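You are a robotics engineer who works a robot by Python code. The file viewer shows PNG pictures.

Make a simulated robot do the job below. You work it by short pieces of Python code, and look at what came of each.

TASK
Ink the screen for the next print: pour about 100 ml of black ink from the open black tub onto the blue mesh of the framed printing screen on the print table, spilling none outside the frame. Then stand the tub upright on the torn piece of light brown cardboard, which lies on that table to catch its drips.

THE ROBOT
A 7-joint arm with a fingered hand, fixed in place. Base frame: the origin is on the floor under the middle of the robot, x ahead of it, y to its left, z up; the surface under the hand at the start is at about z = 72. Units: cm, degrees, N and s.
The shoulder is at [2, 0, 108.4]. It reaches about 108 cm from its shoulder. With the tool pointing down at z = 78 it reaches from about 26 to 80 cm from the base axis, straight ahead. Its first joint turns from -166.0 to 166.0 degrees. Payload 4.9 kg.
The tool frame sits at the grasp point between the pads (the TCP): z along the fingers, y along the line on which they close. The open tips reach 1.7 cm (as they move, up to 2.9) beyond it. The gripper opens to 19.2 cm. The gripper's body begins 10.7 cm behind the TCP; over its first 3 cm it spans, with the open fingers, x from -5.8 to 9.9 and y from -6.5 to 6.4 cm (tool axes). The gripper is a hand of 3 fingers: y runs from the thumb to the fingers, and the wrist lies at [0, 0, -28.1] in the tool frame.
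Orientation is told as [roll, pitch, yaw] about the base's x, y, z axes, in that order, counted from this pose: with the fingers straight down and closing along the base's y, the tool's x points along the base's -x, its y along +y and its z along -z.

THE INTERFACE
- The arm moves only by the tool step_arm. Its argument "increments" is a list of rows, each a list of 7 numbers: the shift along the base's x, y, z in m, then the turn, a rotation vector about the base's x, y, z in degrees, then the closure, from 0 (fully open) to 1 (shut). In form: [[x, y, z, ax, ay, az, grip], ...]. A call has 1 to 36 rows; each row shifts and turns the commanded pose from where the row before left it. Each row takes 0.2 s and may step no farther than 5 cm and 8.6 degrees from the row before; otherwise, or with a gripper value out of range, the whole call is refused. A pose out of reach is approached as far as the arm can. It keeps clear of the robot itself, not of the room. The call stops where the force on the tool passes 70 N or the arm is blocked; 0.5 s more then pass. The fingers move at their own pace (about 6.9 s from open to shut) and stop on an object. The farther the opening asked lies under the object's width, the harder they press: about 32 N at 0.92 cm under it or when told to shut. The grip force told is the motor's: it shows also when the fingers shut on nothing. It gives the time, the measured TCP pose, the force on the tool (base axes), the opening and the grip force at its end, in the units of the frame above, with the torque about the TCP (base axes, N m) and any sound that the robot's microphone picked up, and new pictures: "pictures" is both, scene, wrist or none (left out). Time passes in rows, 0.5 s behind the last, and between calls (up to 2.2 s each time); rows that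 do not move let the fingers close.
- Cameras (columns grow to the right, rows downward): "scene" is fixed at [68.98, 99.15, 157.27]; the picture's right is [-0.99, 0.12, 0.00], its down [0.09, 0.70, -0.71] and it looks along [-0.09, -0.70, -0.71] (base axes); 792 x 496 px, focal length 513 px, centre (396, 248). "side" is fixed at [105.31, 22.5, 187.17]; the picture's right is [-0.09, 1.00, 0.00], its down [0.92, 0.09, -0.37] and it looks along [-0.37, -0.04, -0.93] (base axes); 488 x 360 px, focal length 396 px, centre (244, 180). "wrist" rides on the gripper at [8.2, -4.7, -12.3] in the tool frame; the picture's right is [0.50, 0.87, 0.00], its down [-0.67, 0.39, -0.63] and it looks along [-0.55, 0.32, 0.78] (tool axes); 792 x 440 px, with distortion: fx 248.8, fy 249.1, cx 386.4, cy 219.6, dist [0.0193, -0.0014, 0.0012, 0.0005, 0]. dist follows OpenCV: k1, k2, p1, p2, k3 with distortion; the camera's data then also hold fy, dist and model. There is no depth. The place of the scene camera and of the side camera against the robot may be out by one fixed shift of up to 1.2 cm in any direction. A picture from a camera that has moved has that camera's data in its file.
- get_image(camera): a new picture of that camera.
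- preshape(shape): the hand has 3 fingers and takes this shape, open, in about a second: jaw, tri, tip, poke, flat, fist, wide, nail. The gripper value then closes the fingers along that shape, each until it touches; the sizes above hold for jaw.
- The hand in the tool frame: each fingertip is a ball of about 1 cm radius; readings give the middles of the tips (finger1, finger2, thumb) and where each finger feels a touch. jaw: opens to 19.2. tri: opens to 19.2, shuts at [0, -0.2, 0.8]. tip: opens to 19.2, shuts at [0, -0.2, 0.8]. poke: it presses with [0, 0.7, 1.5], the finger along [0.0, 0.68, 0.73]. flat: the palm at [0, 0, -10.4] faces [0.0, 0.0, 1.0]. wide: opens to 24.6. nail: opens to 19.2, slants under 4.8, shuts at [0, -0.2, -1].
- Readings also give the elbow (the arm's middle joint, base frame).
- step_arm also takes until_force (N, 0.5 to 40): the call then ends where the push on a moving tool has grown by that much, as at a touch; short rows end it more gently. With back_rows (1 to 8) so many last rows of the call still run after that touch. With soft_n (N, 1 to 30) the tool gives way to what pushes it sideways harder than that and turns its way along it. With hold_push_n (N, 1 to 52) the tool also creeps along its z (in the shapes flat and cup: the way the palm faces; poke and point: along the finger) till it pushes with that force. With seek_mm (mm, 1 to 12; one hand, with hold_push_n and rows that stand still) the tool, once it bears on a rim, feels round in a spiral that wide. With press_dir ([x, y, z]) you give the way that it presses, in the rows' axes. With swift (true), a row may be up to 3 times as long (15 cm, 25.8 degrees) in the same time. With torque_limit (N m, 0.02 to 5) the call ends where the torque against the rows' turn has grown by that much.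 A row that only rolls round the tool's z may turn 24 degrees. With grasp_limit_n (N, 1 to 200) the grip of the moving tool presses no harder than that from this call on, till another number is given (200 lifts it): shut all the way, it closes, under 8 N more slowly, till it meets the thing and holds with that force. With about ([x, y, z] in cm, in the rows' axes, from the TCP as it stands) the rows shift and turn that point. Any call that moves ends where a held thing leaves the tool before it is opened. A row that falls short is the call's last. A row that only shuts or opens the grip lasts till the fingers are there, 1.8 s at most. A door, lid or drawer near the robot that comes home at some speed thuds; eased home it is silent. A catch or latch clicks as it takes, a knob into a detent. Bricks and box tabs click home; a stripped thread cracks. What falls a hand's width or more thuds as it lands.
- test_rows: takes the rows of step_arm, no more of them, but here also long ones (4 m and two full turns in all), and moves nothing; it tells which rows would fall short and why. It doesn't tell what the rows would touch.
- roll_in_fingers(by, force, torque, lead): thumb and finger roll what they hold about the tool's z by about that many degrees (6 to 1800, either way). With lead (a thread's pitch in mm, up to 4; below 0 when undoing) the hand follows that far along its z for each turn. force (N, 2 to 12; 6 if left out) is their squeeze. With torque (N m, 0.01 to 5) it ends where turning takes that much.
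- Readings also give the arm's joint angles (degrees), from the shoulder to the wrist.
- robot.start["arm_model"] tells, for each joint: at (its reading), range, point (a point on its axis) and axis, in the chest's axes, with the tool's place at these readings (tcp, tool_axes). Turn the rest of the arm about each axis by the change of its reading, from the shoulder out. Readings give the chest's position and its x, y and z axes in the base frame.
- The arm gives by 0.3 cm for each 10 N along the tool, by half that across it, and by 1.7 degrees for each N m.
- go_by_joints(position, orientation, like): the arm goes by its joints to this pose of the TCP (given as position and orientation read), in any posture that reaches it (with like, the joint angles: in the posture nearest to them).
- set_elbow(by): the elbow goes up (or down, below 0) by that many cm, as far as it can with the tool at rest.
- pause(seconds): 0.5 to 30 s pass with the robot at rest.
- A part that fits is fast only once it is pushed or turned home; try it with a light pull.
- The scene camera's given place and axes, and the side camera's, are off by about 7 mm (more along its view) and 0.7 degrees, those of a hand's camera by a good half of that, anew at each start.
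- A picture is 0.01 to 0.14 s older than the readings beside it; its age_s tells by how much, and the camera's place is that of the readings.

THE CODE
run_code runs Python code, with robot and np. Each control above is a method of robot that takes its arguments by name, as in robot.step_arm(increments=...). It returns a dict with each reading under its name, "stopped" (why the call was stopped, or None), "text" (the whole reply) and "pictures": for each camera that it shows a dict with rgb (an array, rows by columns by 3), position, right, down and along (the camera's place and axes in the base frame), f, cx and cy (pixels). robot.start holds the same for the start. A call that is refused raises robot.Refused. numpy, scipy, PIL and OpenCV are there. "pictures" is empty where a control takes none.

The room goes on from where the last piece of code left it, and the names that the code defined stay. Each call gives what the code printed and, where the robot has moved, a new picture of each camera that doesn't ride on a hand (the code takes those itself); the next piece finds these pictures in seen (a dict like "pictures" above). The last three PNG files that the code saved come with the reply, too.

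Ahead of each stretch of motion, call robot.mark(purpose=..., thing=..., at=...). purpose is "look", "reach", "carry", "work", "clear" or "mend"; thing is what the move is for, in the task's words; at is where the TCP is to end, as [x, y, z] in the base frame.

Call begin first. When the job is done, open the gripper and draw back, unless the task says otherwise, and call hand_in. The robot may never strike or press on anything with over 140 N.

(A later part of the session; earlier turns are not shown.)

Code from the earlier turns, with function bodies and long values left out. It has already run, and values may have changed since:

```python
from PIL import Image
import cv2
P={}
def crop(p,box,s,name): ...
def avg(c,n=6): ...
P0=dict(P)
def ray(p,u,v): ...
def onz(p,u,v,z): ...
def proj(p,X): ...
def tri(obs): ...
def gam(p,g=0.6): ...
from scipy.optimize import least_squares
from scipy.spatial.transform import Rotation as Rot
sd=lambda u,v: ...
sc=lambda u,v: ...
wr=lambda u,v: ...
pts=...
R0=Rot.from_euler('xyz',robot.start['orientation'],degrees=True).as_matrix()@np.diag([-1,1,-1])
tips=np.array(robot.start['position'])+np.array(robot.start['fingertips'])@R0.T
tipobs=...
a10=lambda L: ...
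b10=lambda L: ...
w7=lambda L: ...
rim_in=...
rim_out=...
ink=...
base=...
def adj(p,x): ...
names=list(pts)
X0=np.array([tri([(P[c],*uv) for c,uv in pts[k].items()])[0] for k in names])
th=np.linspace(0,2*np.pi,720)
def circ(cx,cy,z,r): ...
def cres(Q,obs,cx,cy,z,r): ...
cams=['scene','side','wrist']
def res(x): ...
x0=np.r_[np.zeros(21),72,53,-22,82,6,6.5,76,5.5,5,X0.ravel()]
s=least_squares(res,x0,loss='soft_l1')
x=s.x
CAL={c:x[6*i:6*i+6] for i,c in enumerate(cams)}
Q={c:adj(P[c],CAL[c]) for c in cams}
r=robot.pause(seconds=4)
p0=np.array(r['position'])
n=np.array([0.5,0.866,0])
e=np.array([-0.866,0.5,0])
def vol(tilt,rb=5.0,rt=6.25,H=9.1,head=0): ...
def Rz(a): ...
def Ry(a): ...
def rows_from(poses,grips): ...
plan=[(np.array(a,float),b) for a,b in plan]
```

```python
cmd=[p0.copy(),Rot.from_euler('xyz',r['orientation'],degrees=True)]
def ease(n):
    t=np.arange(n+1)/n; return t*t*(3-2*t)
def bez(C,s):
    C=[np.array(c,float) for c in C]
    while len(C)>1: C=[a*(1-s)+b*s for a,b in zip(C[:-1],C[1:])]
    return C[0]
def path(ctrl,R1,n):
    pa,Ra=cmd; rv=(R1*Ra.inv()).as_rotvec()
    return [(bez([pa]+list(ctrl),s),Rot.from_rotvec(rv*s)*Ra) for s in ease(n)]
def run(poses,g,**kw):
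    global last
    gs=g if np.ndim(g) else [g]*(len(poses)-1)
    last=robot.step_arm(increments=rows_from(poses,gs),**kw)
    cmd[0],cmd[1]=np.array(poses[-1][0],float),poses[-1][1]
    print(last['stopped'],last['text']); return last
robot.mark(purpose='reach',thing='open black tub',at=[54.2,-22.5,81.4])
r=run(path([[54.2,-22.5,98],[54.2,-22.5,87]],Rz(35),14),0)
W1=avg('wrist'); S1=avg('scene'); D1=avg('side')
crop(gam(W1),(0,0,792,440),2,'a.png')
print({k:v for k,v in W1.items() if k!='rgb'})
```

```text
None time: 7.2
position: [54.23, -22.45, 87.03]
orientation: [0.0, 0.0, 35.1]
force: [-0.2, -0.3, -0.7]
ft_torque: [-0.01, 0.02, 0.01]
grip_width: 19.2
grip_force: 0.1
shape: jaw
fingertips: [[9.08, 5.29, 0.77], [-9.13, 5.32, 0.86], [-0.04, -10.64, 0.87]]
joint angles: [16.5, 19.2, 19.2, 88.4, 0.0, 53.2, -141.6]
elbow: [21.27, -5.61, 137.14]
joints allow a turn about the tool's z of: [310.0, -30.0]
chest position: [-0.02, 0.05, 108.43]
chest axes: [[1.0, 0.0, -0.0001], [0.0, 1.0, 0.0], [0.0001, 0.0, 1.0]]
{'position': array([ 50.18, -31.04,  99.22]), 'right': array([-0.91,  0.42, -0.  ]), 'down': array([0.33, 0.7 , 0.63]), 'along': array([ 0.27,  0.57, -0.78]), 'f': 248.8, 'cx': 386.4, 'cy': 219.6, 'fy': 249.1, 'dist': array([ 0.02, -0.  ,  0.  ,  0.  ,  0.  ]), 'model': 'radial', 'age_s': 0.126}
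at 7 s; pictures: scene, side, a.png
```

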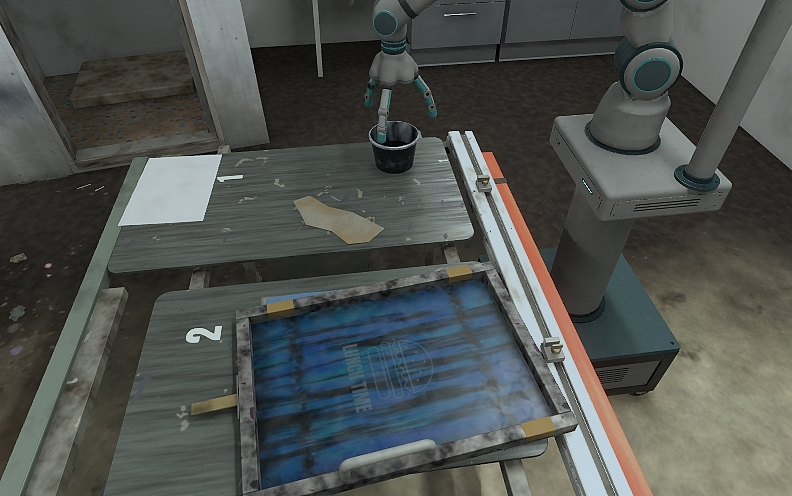

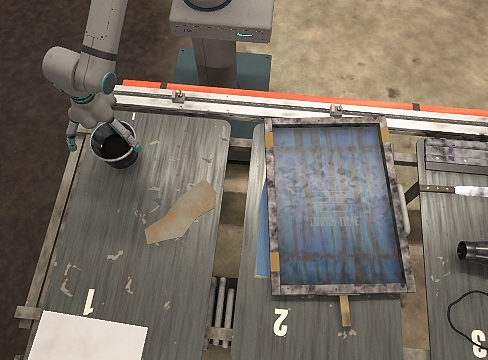

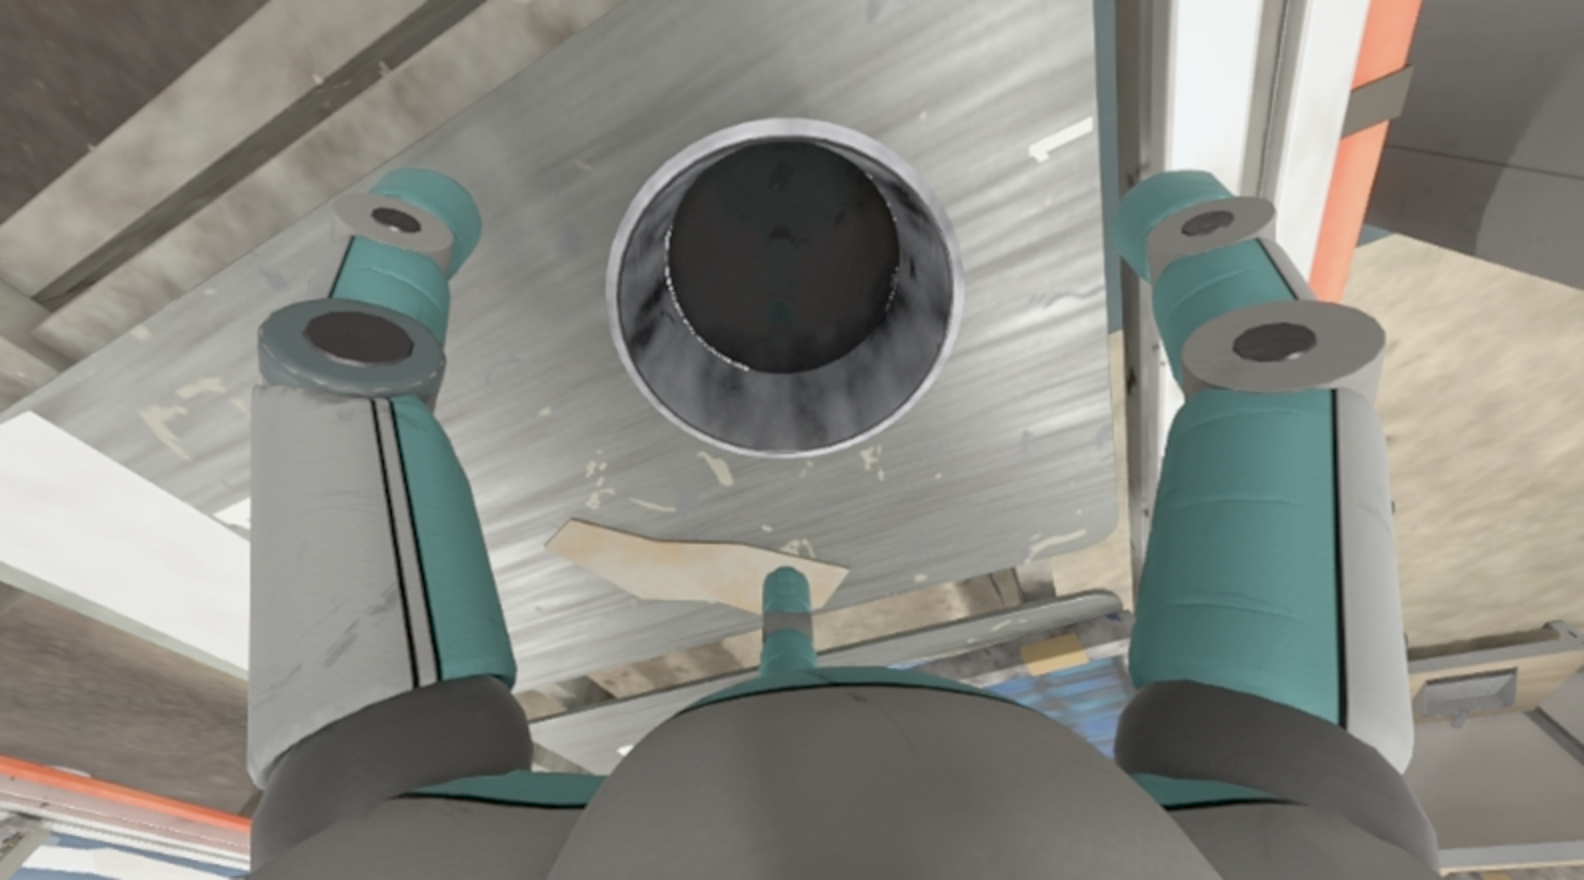

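```python
from scipy.ndimage import map_coordinates, gaussian_filter1d
def edges(p,q,Cfun,r0,dr,sign,n=36,minc=2):
    g=(p['rgb'].astype(float).mean(2)/255)**0.7*255; out=[]
    for a in np.linspace(0,2*np.pi,n,endpoint=False):
        rs=np.linspace(r0-dr,r0+dr,81); uv=proj(q,np.array([Cfun(r_,a) for r_ in rs]))
        prof=map_coordinates(g,[uv[:,1]-.5,uv[:,0]-.5],order=3); st=np.linalg.norm(uv[1]-uv[0])
        d=sign*np.gradient(prof)/st; i=np.argmax(d)
        if d[i]>minc and 0<i<80: out.append(tuple(uv[i]))
    return out
def adjw(p,x):
    B=np.c_[p['right'],p['down'],p['along']]@np.linalg.inv(np.c_[P0['wrist']['right'],P0['wrist']['down'],P0['wrist']['along']])
    return adj(p,np.r_[B@x[:3],B@x[3:]])
q=adjw(W1,CAL['wrist'])
cf=lambda z:(lambda r_,a:np.array([54.21+r_*np.cos(a),-22.47+r_*np.sin(a),z]))
rim_in['w1']=edges(W1,q,cf(81.5),6.43,.45,+1); ink['w1']=edges(W1,q,cf(75.95),5.48,.45,+1)
rim_out['w1']=[wr(*t) for t in [(785,117),(606,290),(965,290),(785,459)]]
for k,uv in dict(A=(850,569),E=(642,597),F=(544,544),G=(572,519)).items(): pts[k]['w1']=wr(*uv)
def res(x):
    Q={c:adj(P[c],x[6*i:6*i+6]) for i,c in enumerate(cams)}; Q['w1']=adjw(W1,x[12:18])
    sh=x[18:21]; zt=x[21]; cx,cy,zr,ri,ro,zi,rk,rb=x[22:30]; X=x[30:].reshape(-1,3)
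    r=[(x[0:3]-sh)/.5,(x[6:9]-sh)/.5,x[12:15]/.3,x[3:6]/.5,x[9:12]/.5,x[15:18]/.3,sh/.6,[(zt-72)/.5]]
    for k,Y in zip(names,X):
        for c,uv in pts[k].items(): r.append((proj(Q[c],Y)[0]-uv)/(.5 if k not in('f1','H','I','D') else 1.2))
        if k in 'ABCDEFGHI': r.append([(Y[2]-zt-.2)/.1])
        if k in('paper','paper2','chip'): r.append([(Y[2]-zt)/.1])
    for c in cams: r.append((proj(Q[c],tips)-tipobs[c]).ravel()/(.6 if c!='wrist' else 4))
    r+= [cres(Q,rim_in,cx,cy,zr,ri)/.5,cres(Q,rim_out,cx,cy,zr-.1,ro)/.5,cres(Q,ink,cx,cy,zi,rk)/.5,cres(Q,base,cx,cy,zt,rb)/.5]
    return np.concatenate(r)
s=least_squares(res,x,loss='soft_l1'); x=s.x
print(x[:18].reshape(3,6),x[18:22],'\ntub',x[22:30],s.cost,len(s.fun))
print(np.sqrt(np.diag(np.linalg.inv(s.jac.T@s.jac)))[21:30])
CAL={c:x[6*i:6*i+6] for i,c in enumerate(cams)}
Q={c:adj(P[c],CAL[c]) for c in cams}; W=dict(zip(names,x[30:].reshape(-1,3))); print(W)
def overlay(p,curves,box,s,name,g=.6,dots=[]):
    im=np.array(Image.fromarray(gam(p,g)).crop(box).resize(((box[2]-box[0])*s,(box[3]-box[1])*s),Image.BICUBIC))
    for c in curves:
        for u,v in c: cv2.circle(im,(int((u-box[0])*s),int((v-box[1])*s)),1,(255,0,0),-1)
    for u,v in dots: cv2.circle(im,(int((u-box[0])*s),int((v-box[1])*s)),2,(0,255,0),-1)
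    Image.fromarray(im).save(name)
q=adjw(W1,CAL['wrist']); cx,cy,zr,ri,ro,zi,rk,rb=x[22:30]
overlay(W1,[proj(q,circ(cx,cy,zr,ri)[::8]),proj(q,circ(cx,cy,zi,rk)[::8])],(290,45,495,240),5,'a.png',dots=rim_in['w1']+ink['w1'])
```

```text
[[ 0.03 -0.14 -0.14 -0.63 -0.15 -0.21]
 [ 0.22  0.16  0.2  -0.13 -0.09  0.53]
 [ 0.73 -0.22  0.22 -0.4   0.23  0.23]] [ 0.09  0.01  0.02 71.88] 
tub [ 54.27 -22.59  81.34   6.49   6.98  75.58   5.57   5.25] 102.49474676663888 318
[0.16 0.08 0.08 0.13 0.02 0.02 0.14 0.02 0.05]
{'A': array([60.25,  5.35, 72.09]), 'B': array([64.43,  9.5 , 72.1 ]), 'C': array([69.42,  9.73, 72.1 ]), 'D': array([73.24,  4.72, 72.1 ]), 'E': array([79.4 ,  1.24, 72.1 ]), 'F': array([82.66, -8.55, 72.08]), 'G': array([ 78.48, -10.16,  72.08]), 'H': array([73.78, -5.22, 72.06]), 'I': array([67.72, -1.9 , 72.09]), 'paper': array([105.32,  -4.18,  71.87]), 'paper2': array([104.  , -33.66,  71.85]), 'chip': array([ 49.24, -12.84,  71.9 ]), 'f1': array([38.01, 21.57, 73.41]), 'f2': array([33.44, 61.66, 74.67]), 'f4': array([93.52, 28.82, 74.39]), 'i3': array([86.46, 65.57, 74.44]), 'tab': array([99.66, 48.71, 73.58])}
at 7 s; pictures: a.png
```

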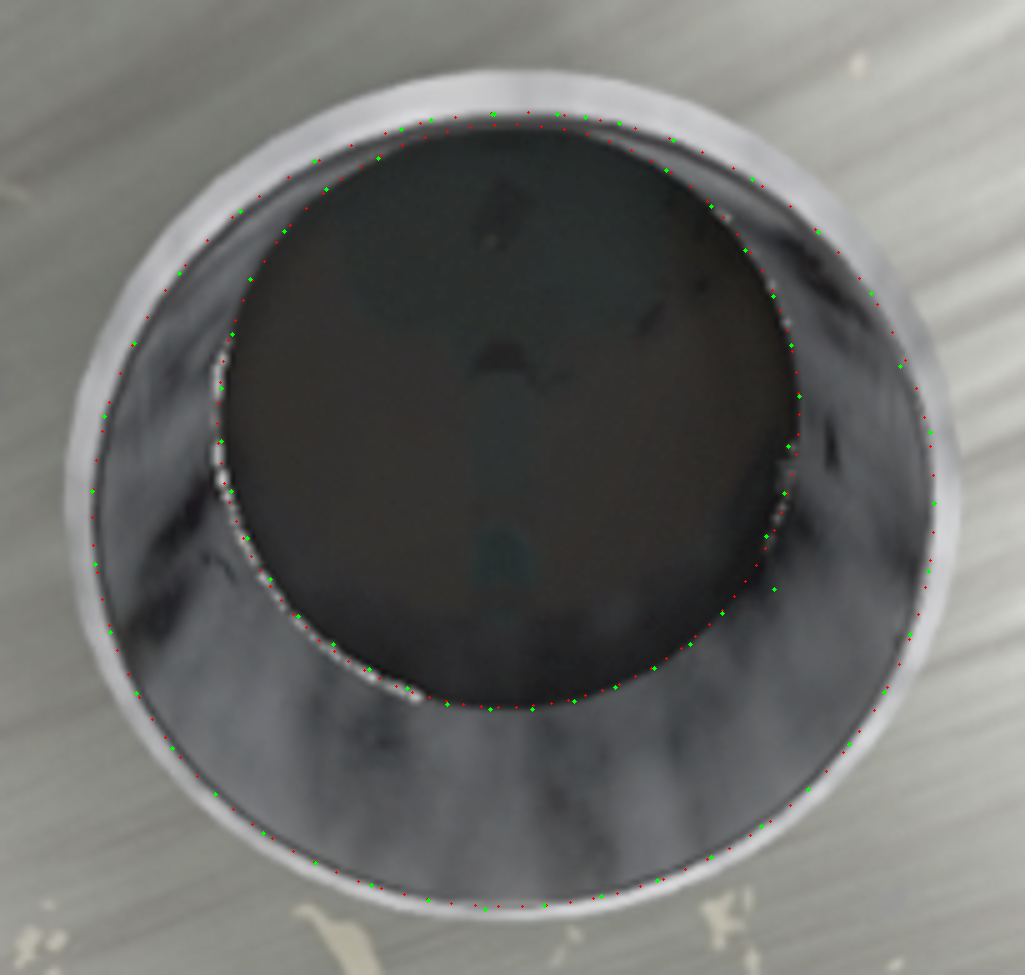

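```python
F1=robot.pause(seconds=5); print(F1['mean force'])
robot.mark(purpose='reach',thing='open black tub',at=[54.27,-22.6,81.1])
r=run(path([[54.25,-22.62,81.1]],Rz(35),7),list(np.linspace(.02,.16,7)))
r=run([tuple(cmd)]*13,1.0,grasp_limit_n=16)
W2=avg('wrist'); S2=avg('scene'); D2=avg('side')
crop(gam(W2),(0,0,792,440),2,'a.png'); crop(gam(S2),(350,70,450,190),8,'b.png'); crop(gam(D2),(55,85,165,185),8,'c.png')
```

```text
[-0.06, -0.02, -0.02]
None time: 14.0
position: [54.1, -22.65, 81.15]
orientation: [0.0, 0.0, 35.1]
force: [0.2, -0.2, 0.0]
ft_torque: [0.02, 0.05, -0.02]
grip_width: 15.75
grip_force: 0.0
shape: jaw
fingertips: [[7.61, 4.41, 0.79], [-7.57, 4.44, 0.78], [-0.01, -8.91, 0.81]]
joint angles: [16.6, 23.5, 21.7, 87.6, 0.0, 47.2, -141.7]
elbow: [23.92, -6.22, 135.03]
joints allow a turn about the tool's z of: [310.0, -30.0]
chest position: [-0.02, 0.05, 108.43]
chest axes: [[1.0, 0.0, -0.0001], [0.0, 1.0, 0.0], [0.0001, 0.0, 1.0]]
None time: 18.4
position: [54.09, -22.63, 81.1]
orientation: [0.0, 0.0, 35.1]
force: [-1.6, 0.0, 0.0]
mean force: [-0.35, 0.16, 0.03]
ft_torque: [-0.02, 0.06, -0.01]
grip_width: 12.2
grip_force: 15.8
shape: jaw
fingertips: [[5.9, 3.44, 0.86], [-6.16, 3.52, 0.79], [0.01, -7.24, 0.83]]
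touch: [[5.31, 3.07, 0.65], [-5.59, 3.19, 0.76], [-0.12, -6.54, 0.28]]
joint angles: [16.6, 23.5, 21.7, 87.6, 0.0, 47.2, -141.7]
elbow: [23.92, -6.22, 135.03]
joints allow a turn about the tool's z of: [310.0, -30.0]
chest position: [-0.02, 0.05, 108.43]
chest axes: [[1.0, 0.0, -0.0001], [0.0, 1.0, 0.0], [0.0001, 0.0, 1.0]]
at 18 s; pictures: scene, side, a.png, b.png, c.png
```

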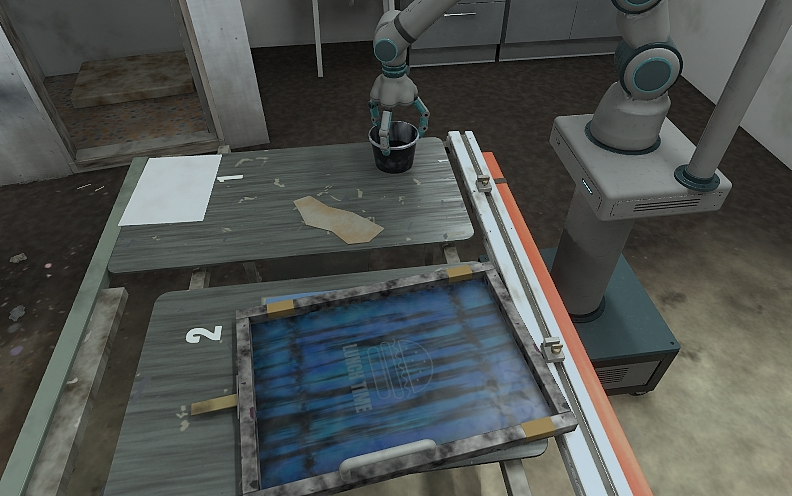

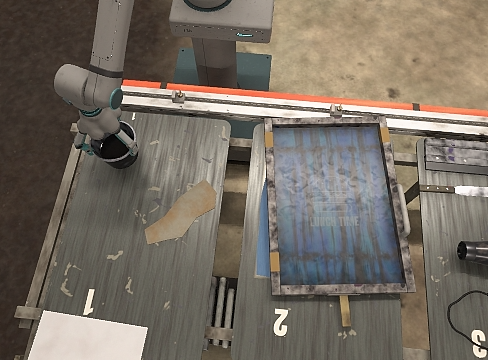

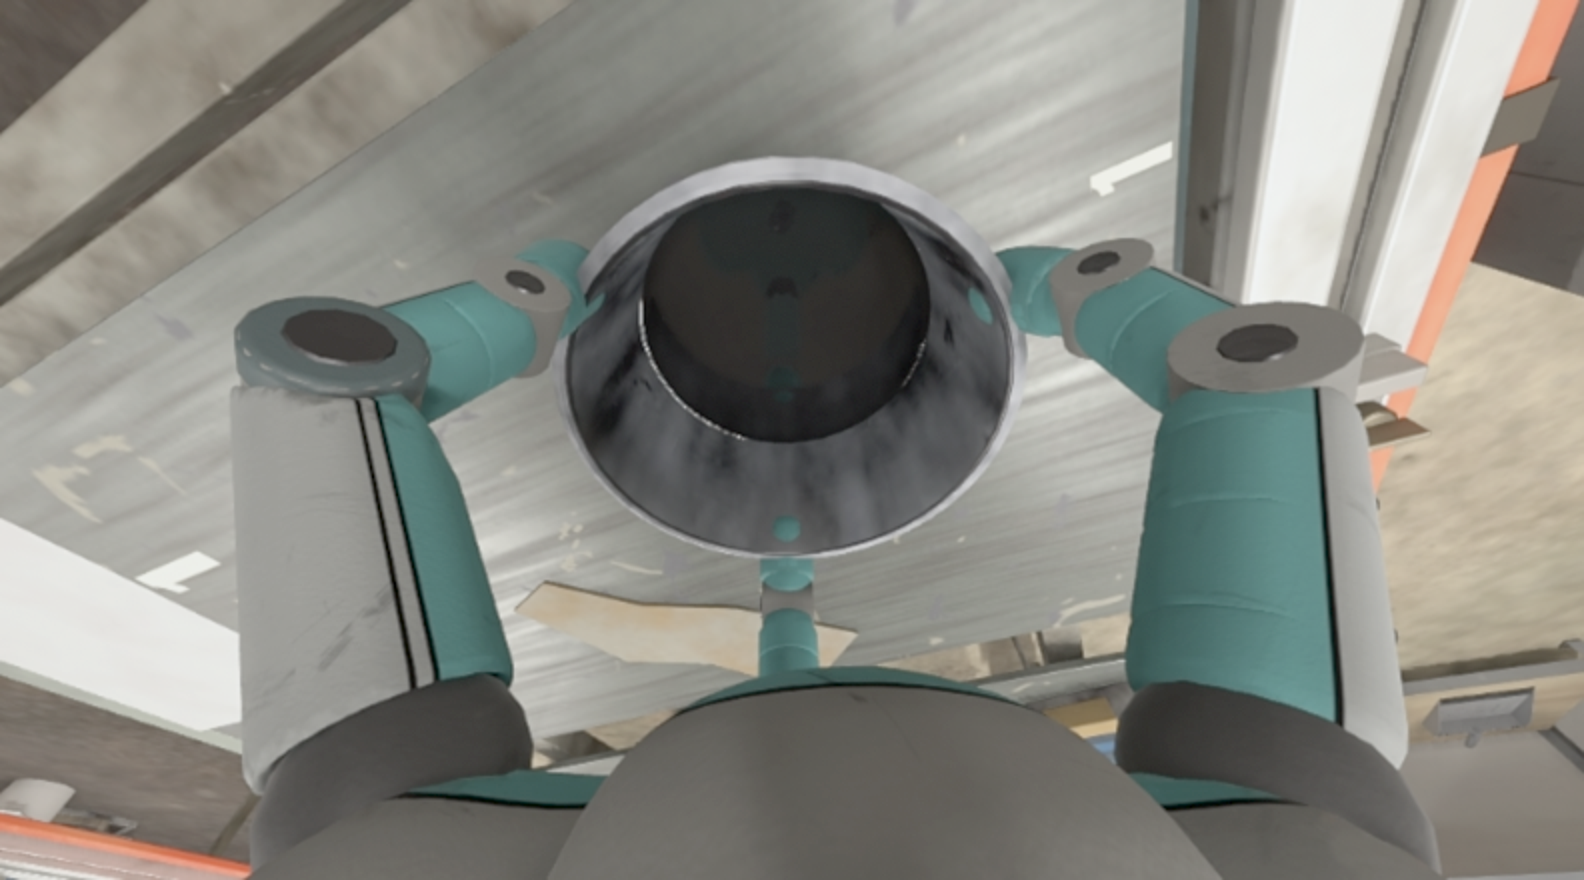

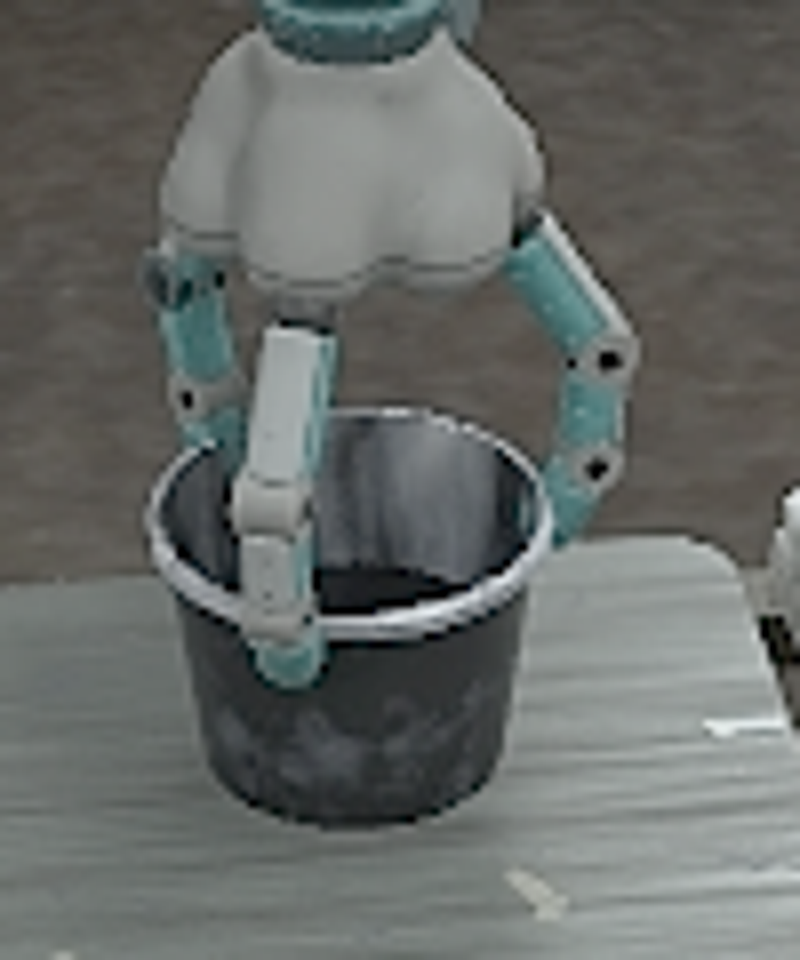

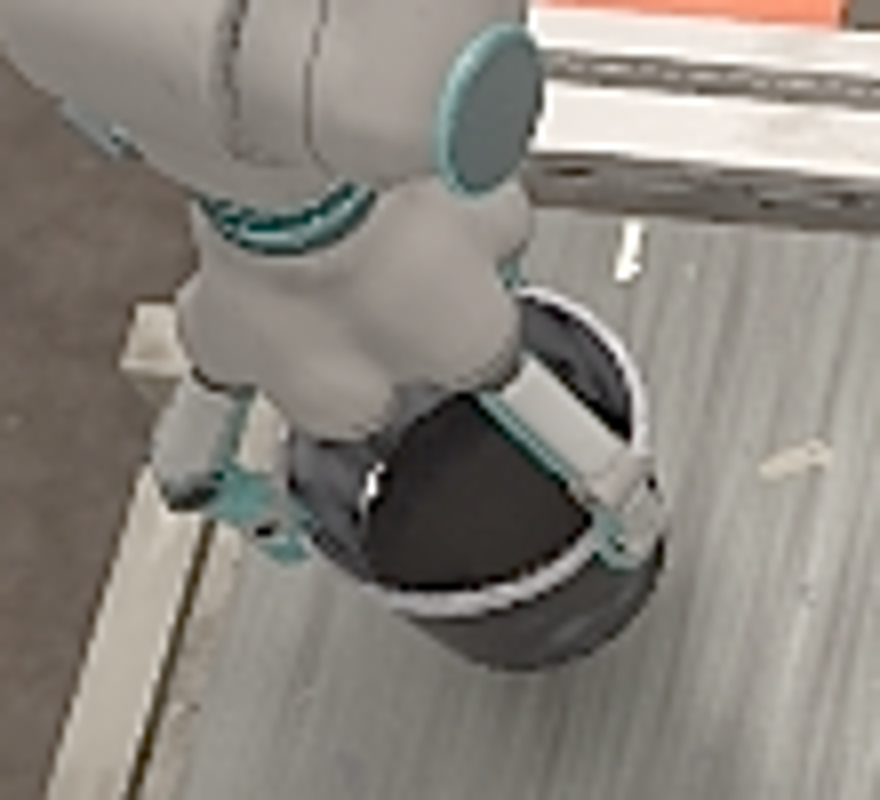

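```python
G=r
def sync():
    cmd[0]=np.array(last['position']); cmd[1]=Rot.from_euler('xyz',last['orientation'],degrees=True)
robot.mark(purpose='carry',thing='open black tub, to the blue mesh',at=[55,43,87])
r=run(path([[54.25,-22.62,86],[54.4,-21.5,89]],Rz(35),9),1.0)
F2=robot.pause(seconds=6); print(F2['text'])
W3=avg('wrist',4)
crop(gam(W3),(0,0,792,440),2,'a.png')
```

```text
None time: 20.5
position: [54.44, -21.53, 89.09]
orientation: [-0.1, -0.1, 35.1]
force: [0.0, -0.5, -4.4]
ft_torque: [-0.01, 0.01, 0.0]
grip_width: 12.2
grip_force: 15.8
shape: jaw
fingertips: [[5.9, 3.44, 0.86], [-6.16, 3.52, 0.79], [0.01, -7.24, 0.83]]
touch: [[5.39, 3.23, 0.68], [-5.45, 3.17, 0.72], [-0.15, -6.49, 0.29]]
joint angles: [15.4, 17.3, 18.7, 88.7, 0.0, 55.1, -140.5]
elbow: [20.4, -5.23, 138.12]
joints allow a turn about the tool's z of: [310.0, -30.0]
chest position: [-0.02, 0.05, 108.43]
chest axes: [[1.0, 0.0, -0.0001], [0.0, 1.0, 0.0], [0.0001, 0.0, 1.0]]
time: 26.5
position: [54.43, -21.54, 89.05]
orientation: [-0.1, 0.0, 35.1]
force: [0.1, -0.1, -3.5]
mean force: [-0.01, -0.14, -4.11]
ft_torque: [0.01, -0.02, 0.05]
grip_width: 12.18
grip_force: 16.2
shape: jaw
fingertips: [[5.92, 3.49, 0.81], [-6.09, 3.65, 0.8], [0.03, -7.13, 0.81]]
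touch: [[5.33, 3.19, 0.72], [-5.43, 3.3, 0.69], [-0.06, -6.48, 0.26]]
joint angles: [15.4, 17.4, 18.7, 88.7, 0.0, 55.1, -140.5]
elbow: [20.4, -5.23, 138.12]
chest position: [-0.02, 0.05, 108.43]
chest axes: [[1.0, 0.0, -0.0001], [0.0, 1.0, 0.0], [0.0001, 0.0, 1.0]]
at 27 s; pictures: scene, side, a.png
```

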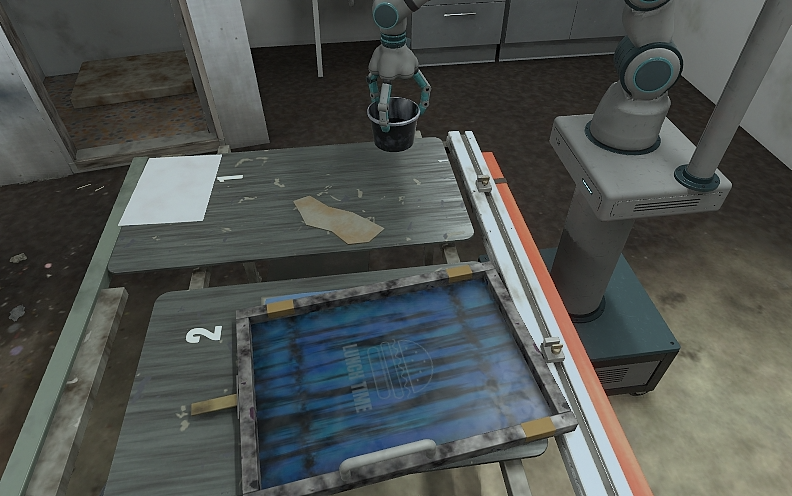

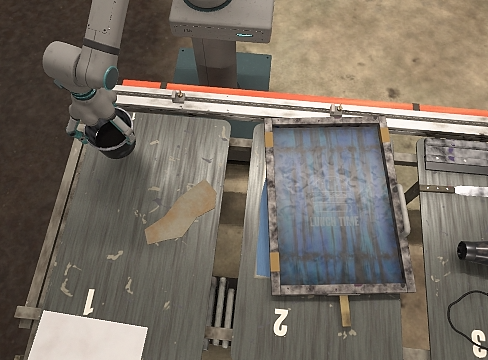

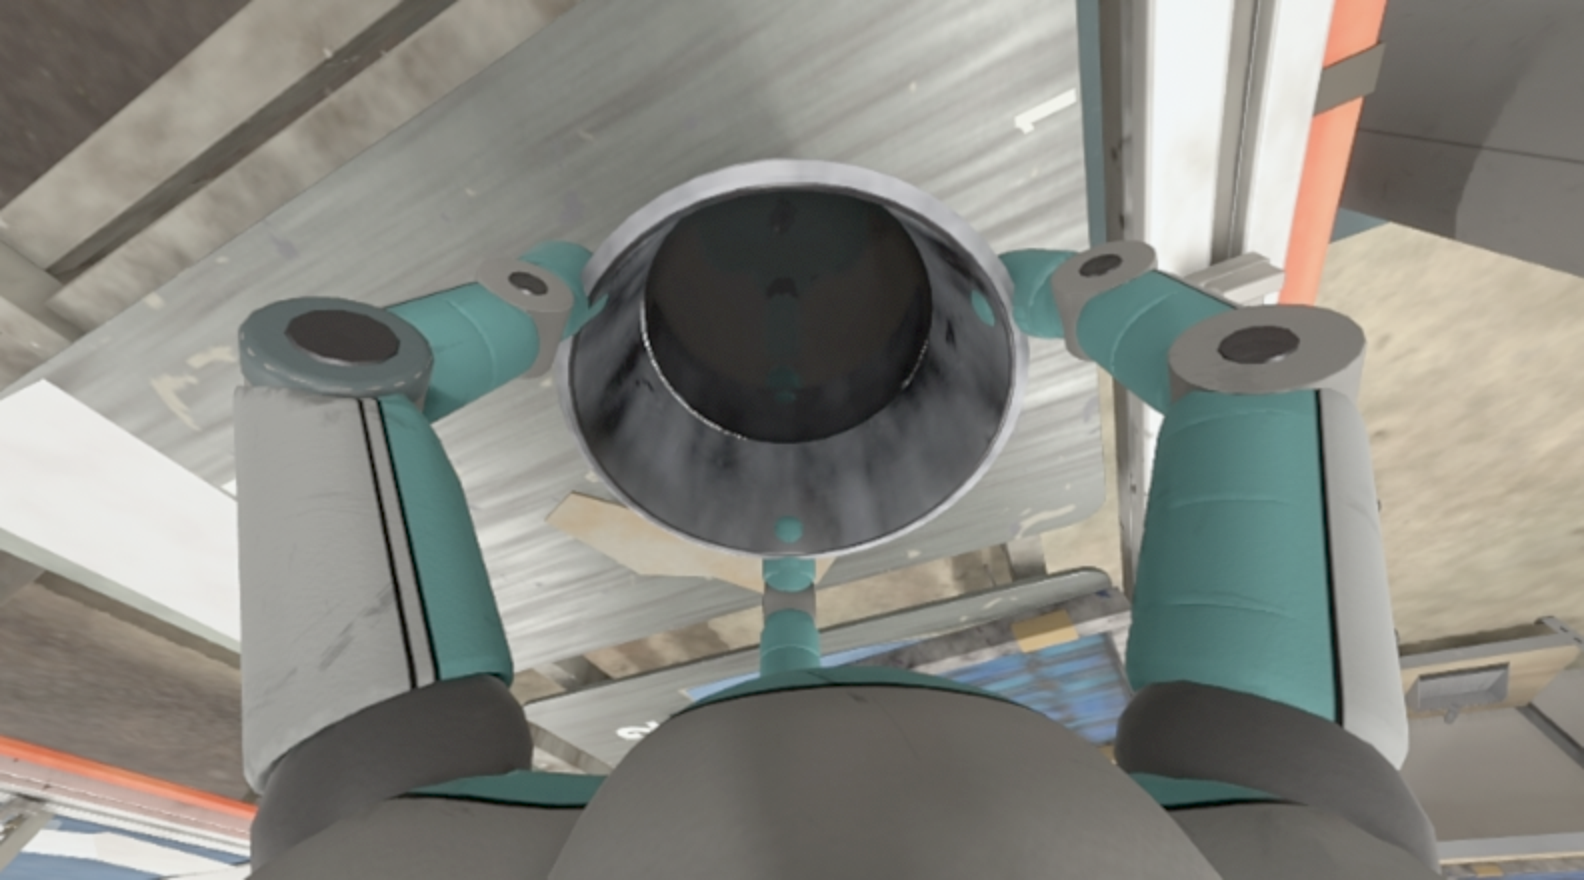

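```python
V=lambda t,head=0:vol(t,5.02,6.49,9.2,head)
print([(t,round(V(t))) for t in range(42,60,1)])
LIP=np.array([48.5,43.0]); OFF=np.array([-6.5,0,0.24])
def pour_pose(t):
    a=np.radians(t); low=74.9+max(0,(35-t)/35)**2*2.5
    lz=low+9.45*np.cos(a)-1.25*np.sin(a)
    return (np.r_[LIP,lz]-Ry(-t).apply(OFF),Ry(-t)*Rz(90))
A=path([[56,5,89.5],pour_pose(0)[0]],Rz(90),22)
tl=np.r_[np.zeros(19),38*ease(15)]
A=A+[A[-1]]*(len(tl)-len(A))
poses=[(p+pour_pose(t)[0]-pour_pose(0)[0],Ry(-t)*R_) for (p,R_),t in zip(A,tl)]
rows=rows_from(poses,[1]*40)
print(np.abs(np.array(rows)).max(0),poses[19][0],poses[-1][0]); tr=robot.test_rows(increments=rows)['text']; print(tr)
if tr.startswith('every row'):
    robot.mark(purpose='carry',thing='open black tub, to the blue mesh',at=[float(v) for v in poses[-1][0]])
    r=run(poses,1.0); tilt=38
    F3=robot.pause(seconds=4); print(F3['mean force'])
    W4=avg('wrist',3); S4=avg('scene',3)
    crop(gam(W4),(0,0,792,440),2,'a.png'); crop(gam(S4,.8),(380,200,620,420),4,'b.png')
```

```text
[(42, 333), (43, 317), (44, 302), (45, 287), (46, 272), (47, 258), (48, 244), (49, 231), (50, 218), (51, 206), (52, 194), (53, 182), (54, 171), (55, 160), (56, 150), (57, 140), (58, 130), (59, 121)]
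[0.   0.04 0.   0.02 3.79 3.74 1.  ] [55.09 39.18 86.89] [53.77 43.   85.39]
every row is in reach
fingertips at the last pose, as now bent (base frame): [[51.4, 37.1, 82.6], [51.3, 49.1, 82.6], [59.8, 43.0, 89.2]]
None time: 33.6
position: [53.56, 42.98, 85.44]
orientation: [-38.3, -0.4, 89.9]
force: [0.6, 0.1, -4.0]
ft_torque: [-0.03, 0.08, -0.01]
grip_width: 12.17
grip_force: 16.1
shape: jaw
fingertips: [[5.87, 3.59, 0.79], [-6.12, 3.78, 0.82], [0.0, -7.02, 0.78]]
touch: [[5.26, 3.27, 0.72], [-5.51, 3.5, 0.72], [-0.12, -6.29, 0.41]]
joint angles: [-54.0, 13.5, 37.2, 91.2, -68.5, 32.3, -67.6]
elbow: [14.26, 17.19, 134.46]
joints allow a turn about the tool's z of: [260.0, -110.0]
chest position: [-0.02, 0.07, 108.43]
chest axes: [[1.0, 0.0, -0.0001], [0.0, 1.0, -0.0002], [0.0001, 0.0002, 1.0]]
[-0.06, 0.13, -4.07]
at 38 s; pictures: scene, side, a.png, b.png
```

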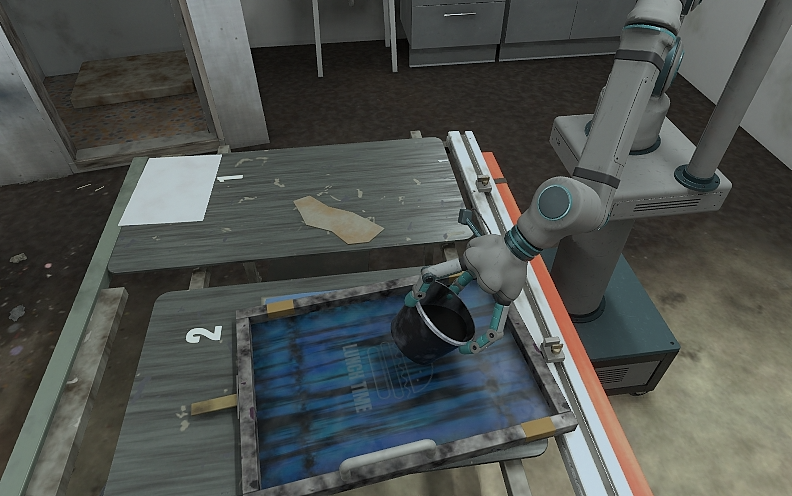

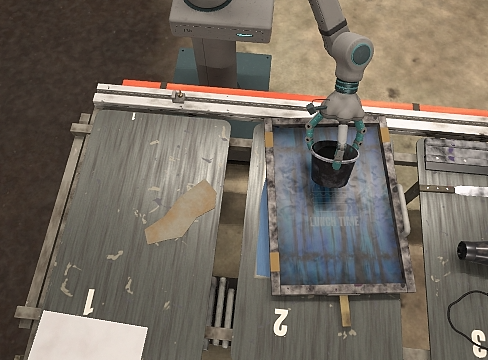

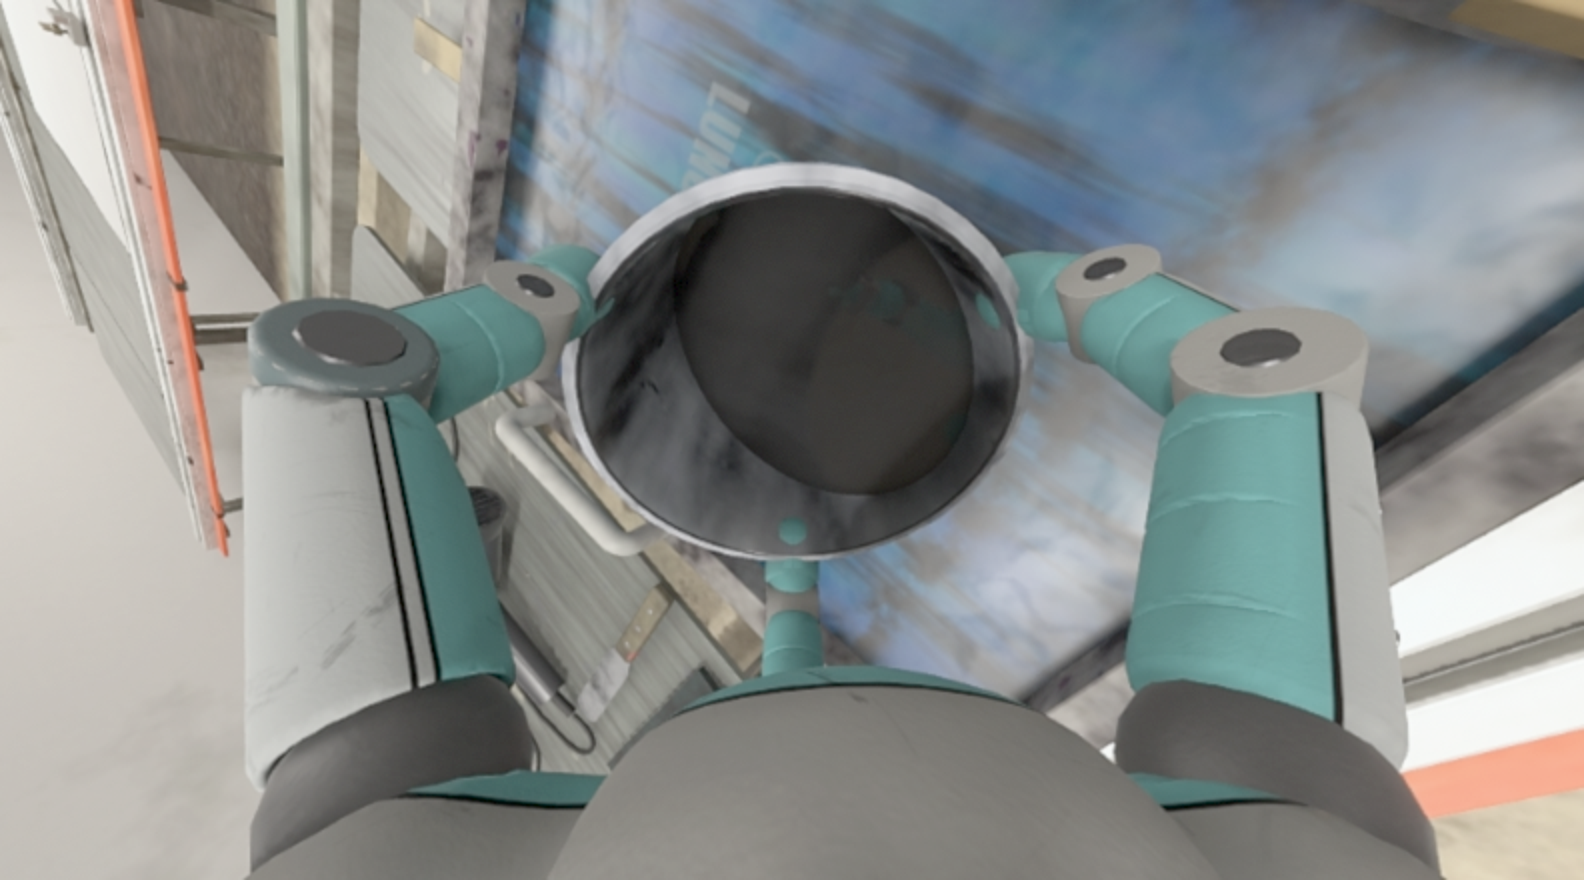

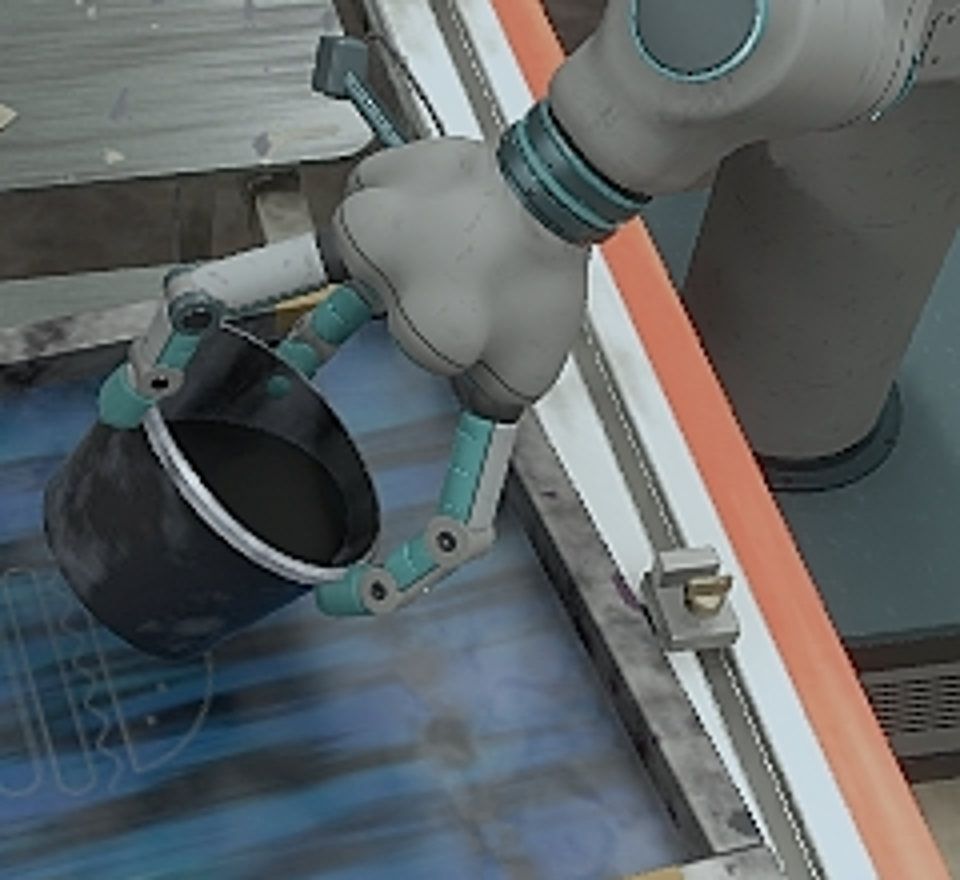

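```python
RT,RB,HH=6.49,5.02,9.2; SL=(RT-RB)/HH
def tubfit(p,rd):
    q=adjw(p,CAL['wrist']); Rr=Rot.from_euler('xyz',rd['orientation'],degrees=True); c0=np.array(rd['position'])
    y=np.array([0,0.1,0.24,0,0.])
    def fr(y):
        return c0+Rr.apply(y[:3]),(Rr*Rot.from_rotvec(np.radians([y[3],y[4],0]))).as_matrix()
    for it in range(3):
        c,M=fr(y); E=np.array(edges(p,q,lambda r_,a:c+M@[r_*np.cos(a),r_*np.sin(a),0],RT,.4 if it==0 else .2,+1,n=90,minc=8))
        def rs(y):
            c,M=fr(y); out=[]
            for u,v in E:
                o,d=ray(q,u,v); t=((c-o)@M[:,2])/(d@M[:,2]); out.append((np.linalg.norm(o+d*t-c)-RT)*249/t/.3)
            return np.r_[out,y[3:]/2]
        y=least_squares(rs,y,loss='cauchy').x
    return q,y,*fr(y)
def volplane(c,M,zl):
    d=(np.arange(400)+.5)/400*HH; r_=RT-SL*d; st=max(np.hypot(M[2,0],M[2,1]),1e-4)
    a=np.clip((c[2]-d*M[2,2]-zl)/st/r_,-1,1)
    return np.sum(r_*r_*(np.arccos(a)-a*np.sqrt(1-a*a)))*HH/400
def wall(c,M,d,a): return c+M@[(RT-SL*d)*np.cos(a),(RT-SL*d)*np.sin(a),-d]
def dep(c,M,zl,a):
    k=M[2,0]*np.cos(a)+M[2,1]*np.sin(a); return (c[2]+RT*k-zl)/(SL*k+M[2,2])
def inkfit(p,rd,name=None):
    q,y,c,M=tubfit(p,rd); g=(p['rgb'][...,2]/255.)**.5*255
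    zs=np.arange(c[2]-8,c[2]-2,.02); sc_=[]; an=np.linspace(0,2*np.pi,120,endpoint=False)
    for zl in zs:
        d=dep(c,M,zl,an); ok=(d>.5)&(d<HH)
        if ok.sum()<10: sc_.append(0); continue
        u1=proj(q,[wall(c,M,dd-.12,a) for dd,a in zip(d[ok],an[ok])]); u2=proj(q,[wall(c,M,dd+.12,a) for dd,a in zip(d[ok],an[ok])])
        sc_.append(np.clip(map_coordinates(g,u1.T[::-1]-.5,order=1)-map_coordinates(g,u2.T[::-1]-.5,order=1),-40,40).sum())
    zl=zs[np.argmax(sc_)]; t=np.degrees(np.arccos(M[2,2]))
    print('seat',y,'tilt %.2f'%t,'level over lip %.2f'%(zl-(c[2]-RT*np.sin(np.radians(t)))),'V %.0f'%volplane(c,M,zl))
    if name:
        overlay(p,[proj(q,[wall(c,M,0,a) for a in an]),proj(q,[wall(c,M,np.clip(dep(c,M,zl,a),0,HH),a) for a in an])],(260,65,580,320),4,name)
    return c,M,zl
inkfit(W2,G);inkfit(W3,F2,'a.png');inkfit(W4,F3,'b.png');
```

```text
seat [ 0.01 -0.19  0.18 -0.02  0.13] tilt 0.13 level over lip -5.74 V 303
seat [-0.09  0.08  0.27 -0.11  0.07] tilt 0.22 level over lip -5.73 V 303
seat [-0.12  0.08  0.29 -0.03 -0.12] tilt 38.14 level over lip -1.03 V 270
at 38 s; pictures: a.png, b.png
```

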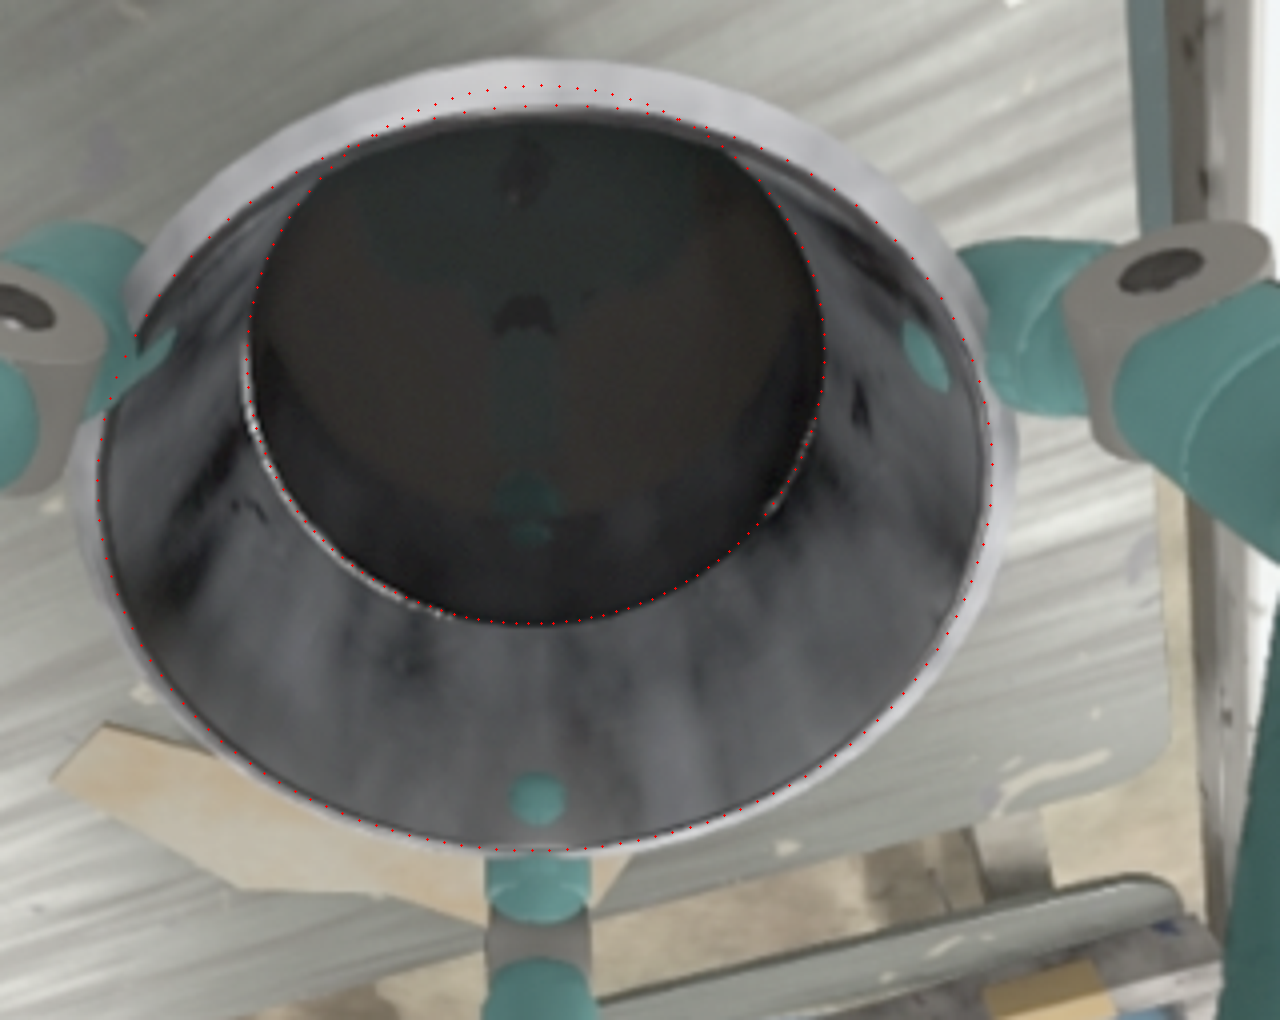

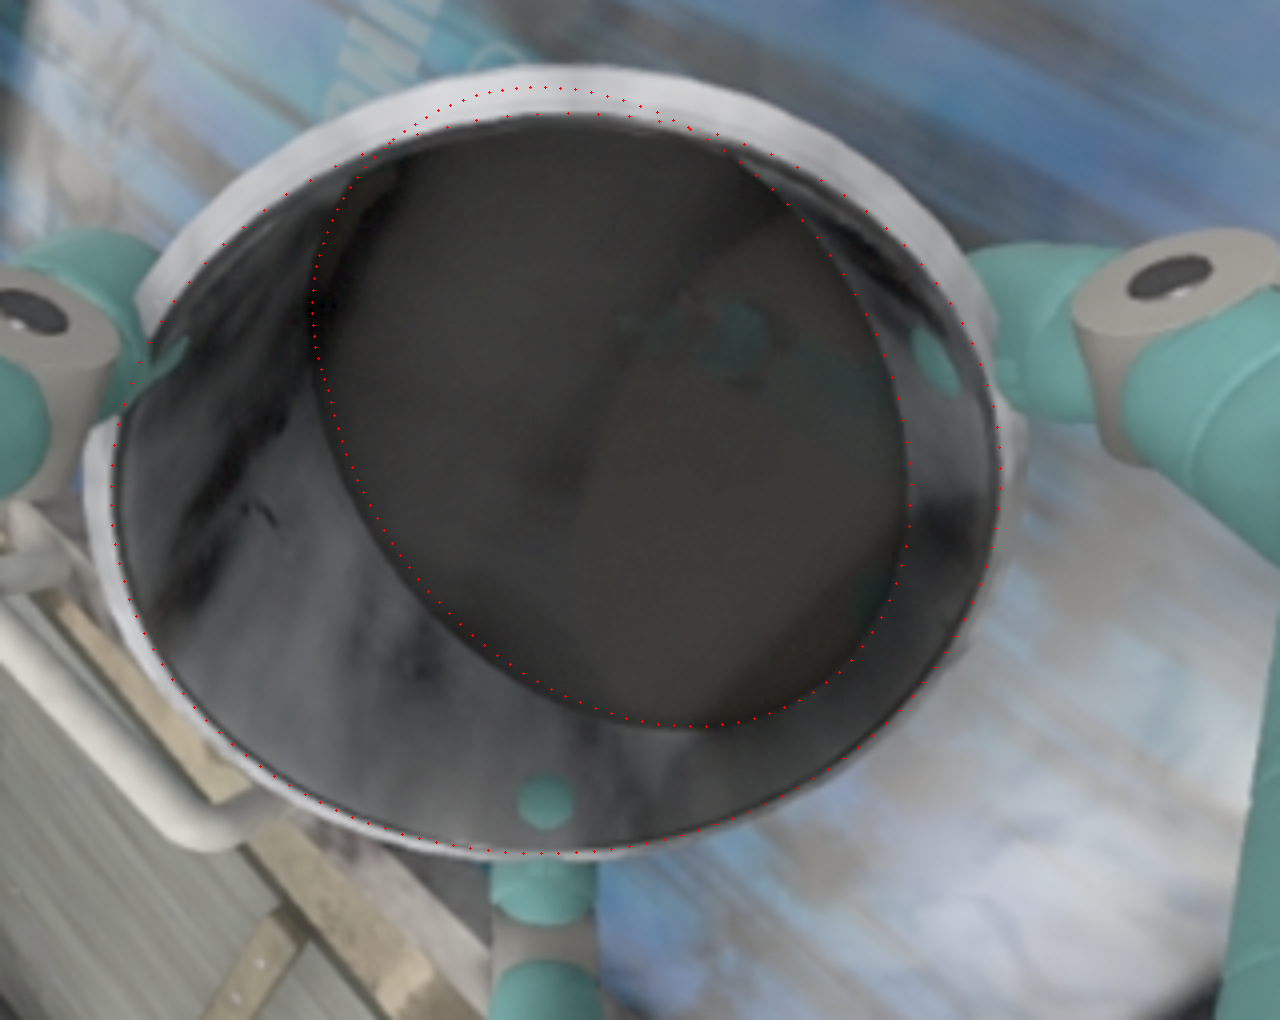

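```python
def tilt_to(t1,n,prof=None):
    global tilt
    s_=ease(n) if prof is None else prof
    r=run([pour_pose(tilt+(t1-tilt)*k) for k in s_],1.0); tilt=t1; return r
robot.mark(purpose='work',thing='pour black ink from the tub onto the blue mesh',at=[float(v) for v in pour_pose(54)[0]])
r=tilt_to(51,15,1-(1-np.linspace(0,1,16))**1.6)
Wa=avg('wrist',1); inkfit(Wa,r)
F4=robot.pause(seconds=2); print(F4['mean force'],F4['time'])
W5=avg('wrist',1); S5=avg('scene',1); inkfit(W5,F4,'a.png'); crop(gam(S5,.8),(380,240,580,420),5,'b.png')
```

```text
None time: 40.8
position: [52.69, 43.02, 84.8]
orientation: [-51.0, -0.4, 90.0]
force: [0.2, 0.7, -3.9]
ft_torque: [-0.02, 0.12, -0.03]
grip_width: 12.13
grip_force: 16.4
shape: jaw
fingertips: [[6.03, 3.72, 0.76], [-6.12, 3.78, 0.82], [-0.01, -6.88, 0.73]]
touch: [[5.35, 3.39, 0.67], [-5.52, 3.54, 0.72], [-0.22, -6.3, 0.36]]
joint angles: [-55.6, 8.5, 49.5, 89.9, -93.6, 39.8, -42.6]
elbow: [13.22, 16.72, 132.4]
joints allow a turn about the tool's z of: [230.0, -130.0]
chest position: [-0.02, 0.06, 108.43]
chest axes: [[1.0, 0.0, -0.0001], [0.0, 1.0, -0.0001], [0.0001, 0.0001, 1.0]]
seat [-0.    0.22  0.45  0.16 -0.08] tilt 50.84 level over lip 0.83 V 302
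[-0.02, -0.08, -4.11] 44.7
seat [ 0.01  0.23  0.46 -0.04 -0.09] tilt 50.94 level over lip 0.80 V 297
at 45 s; pictures: scene, side, a.png, b.png
```

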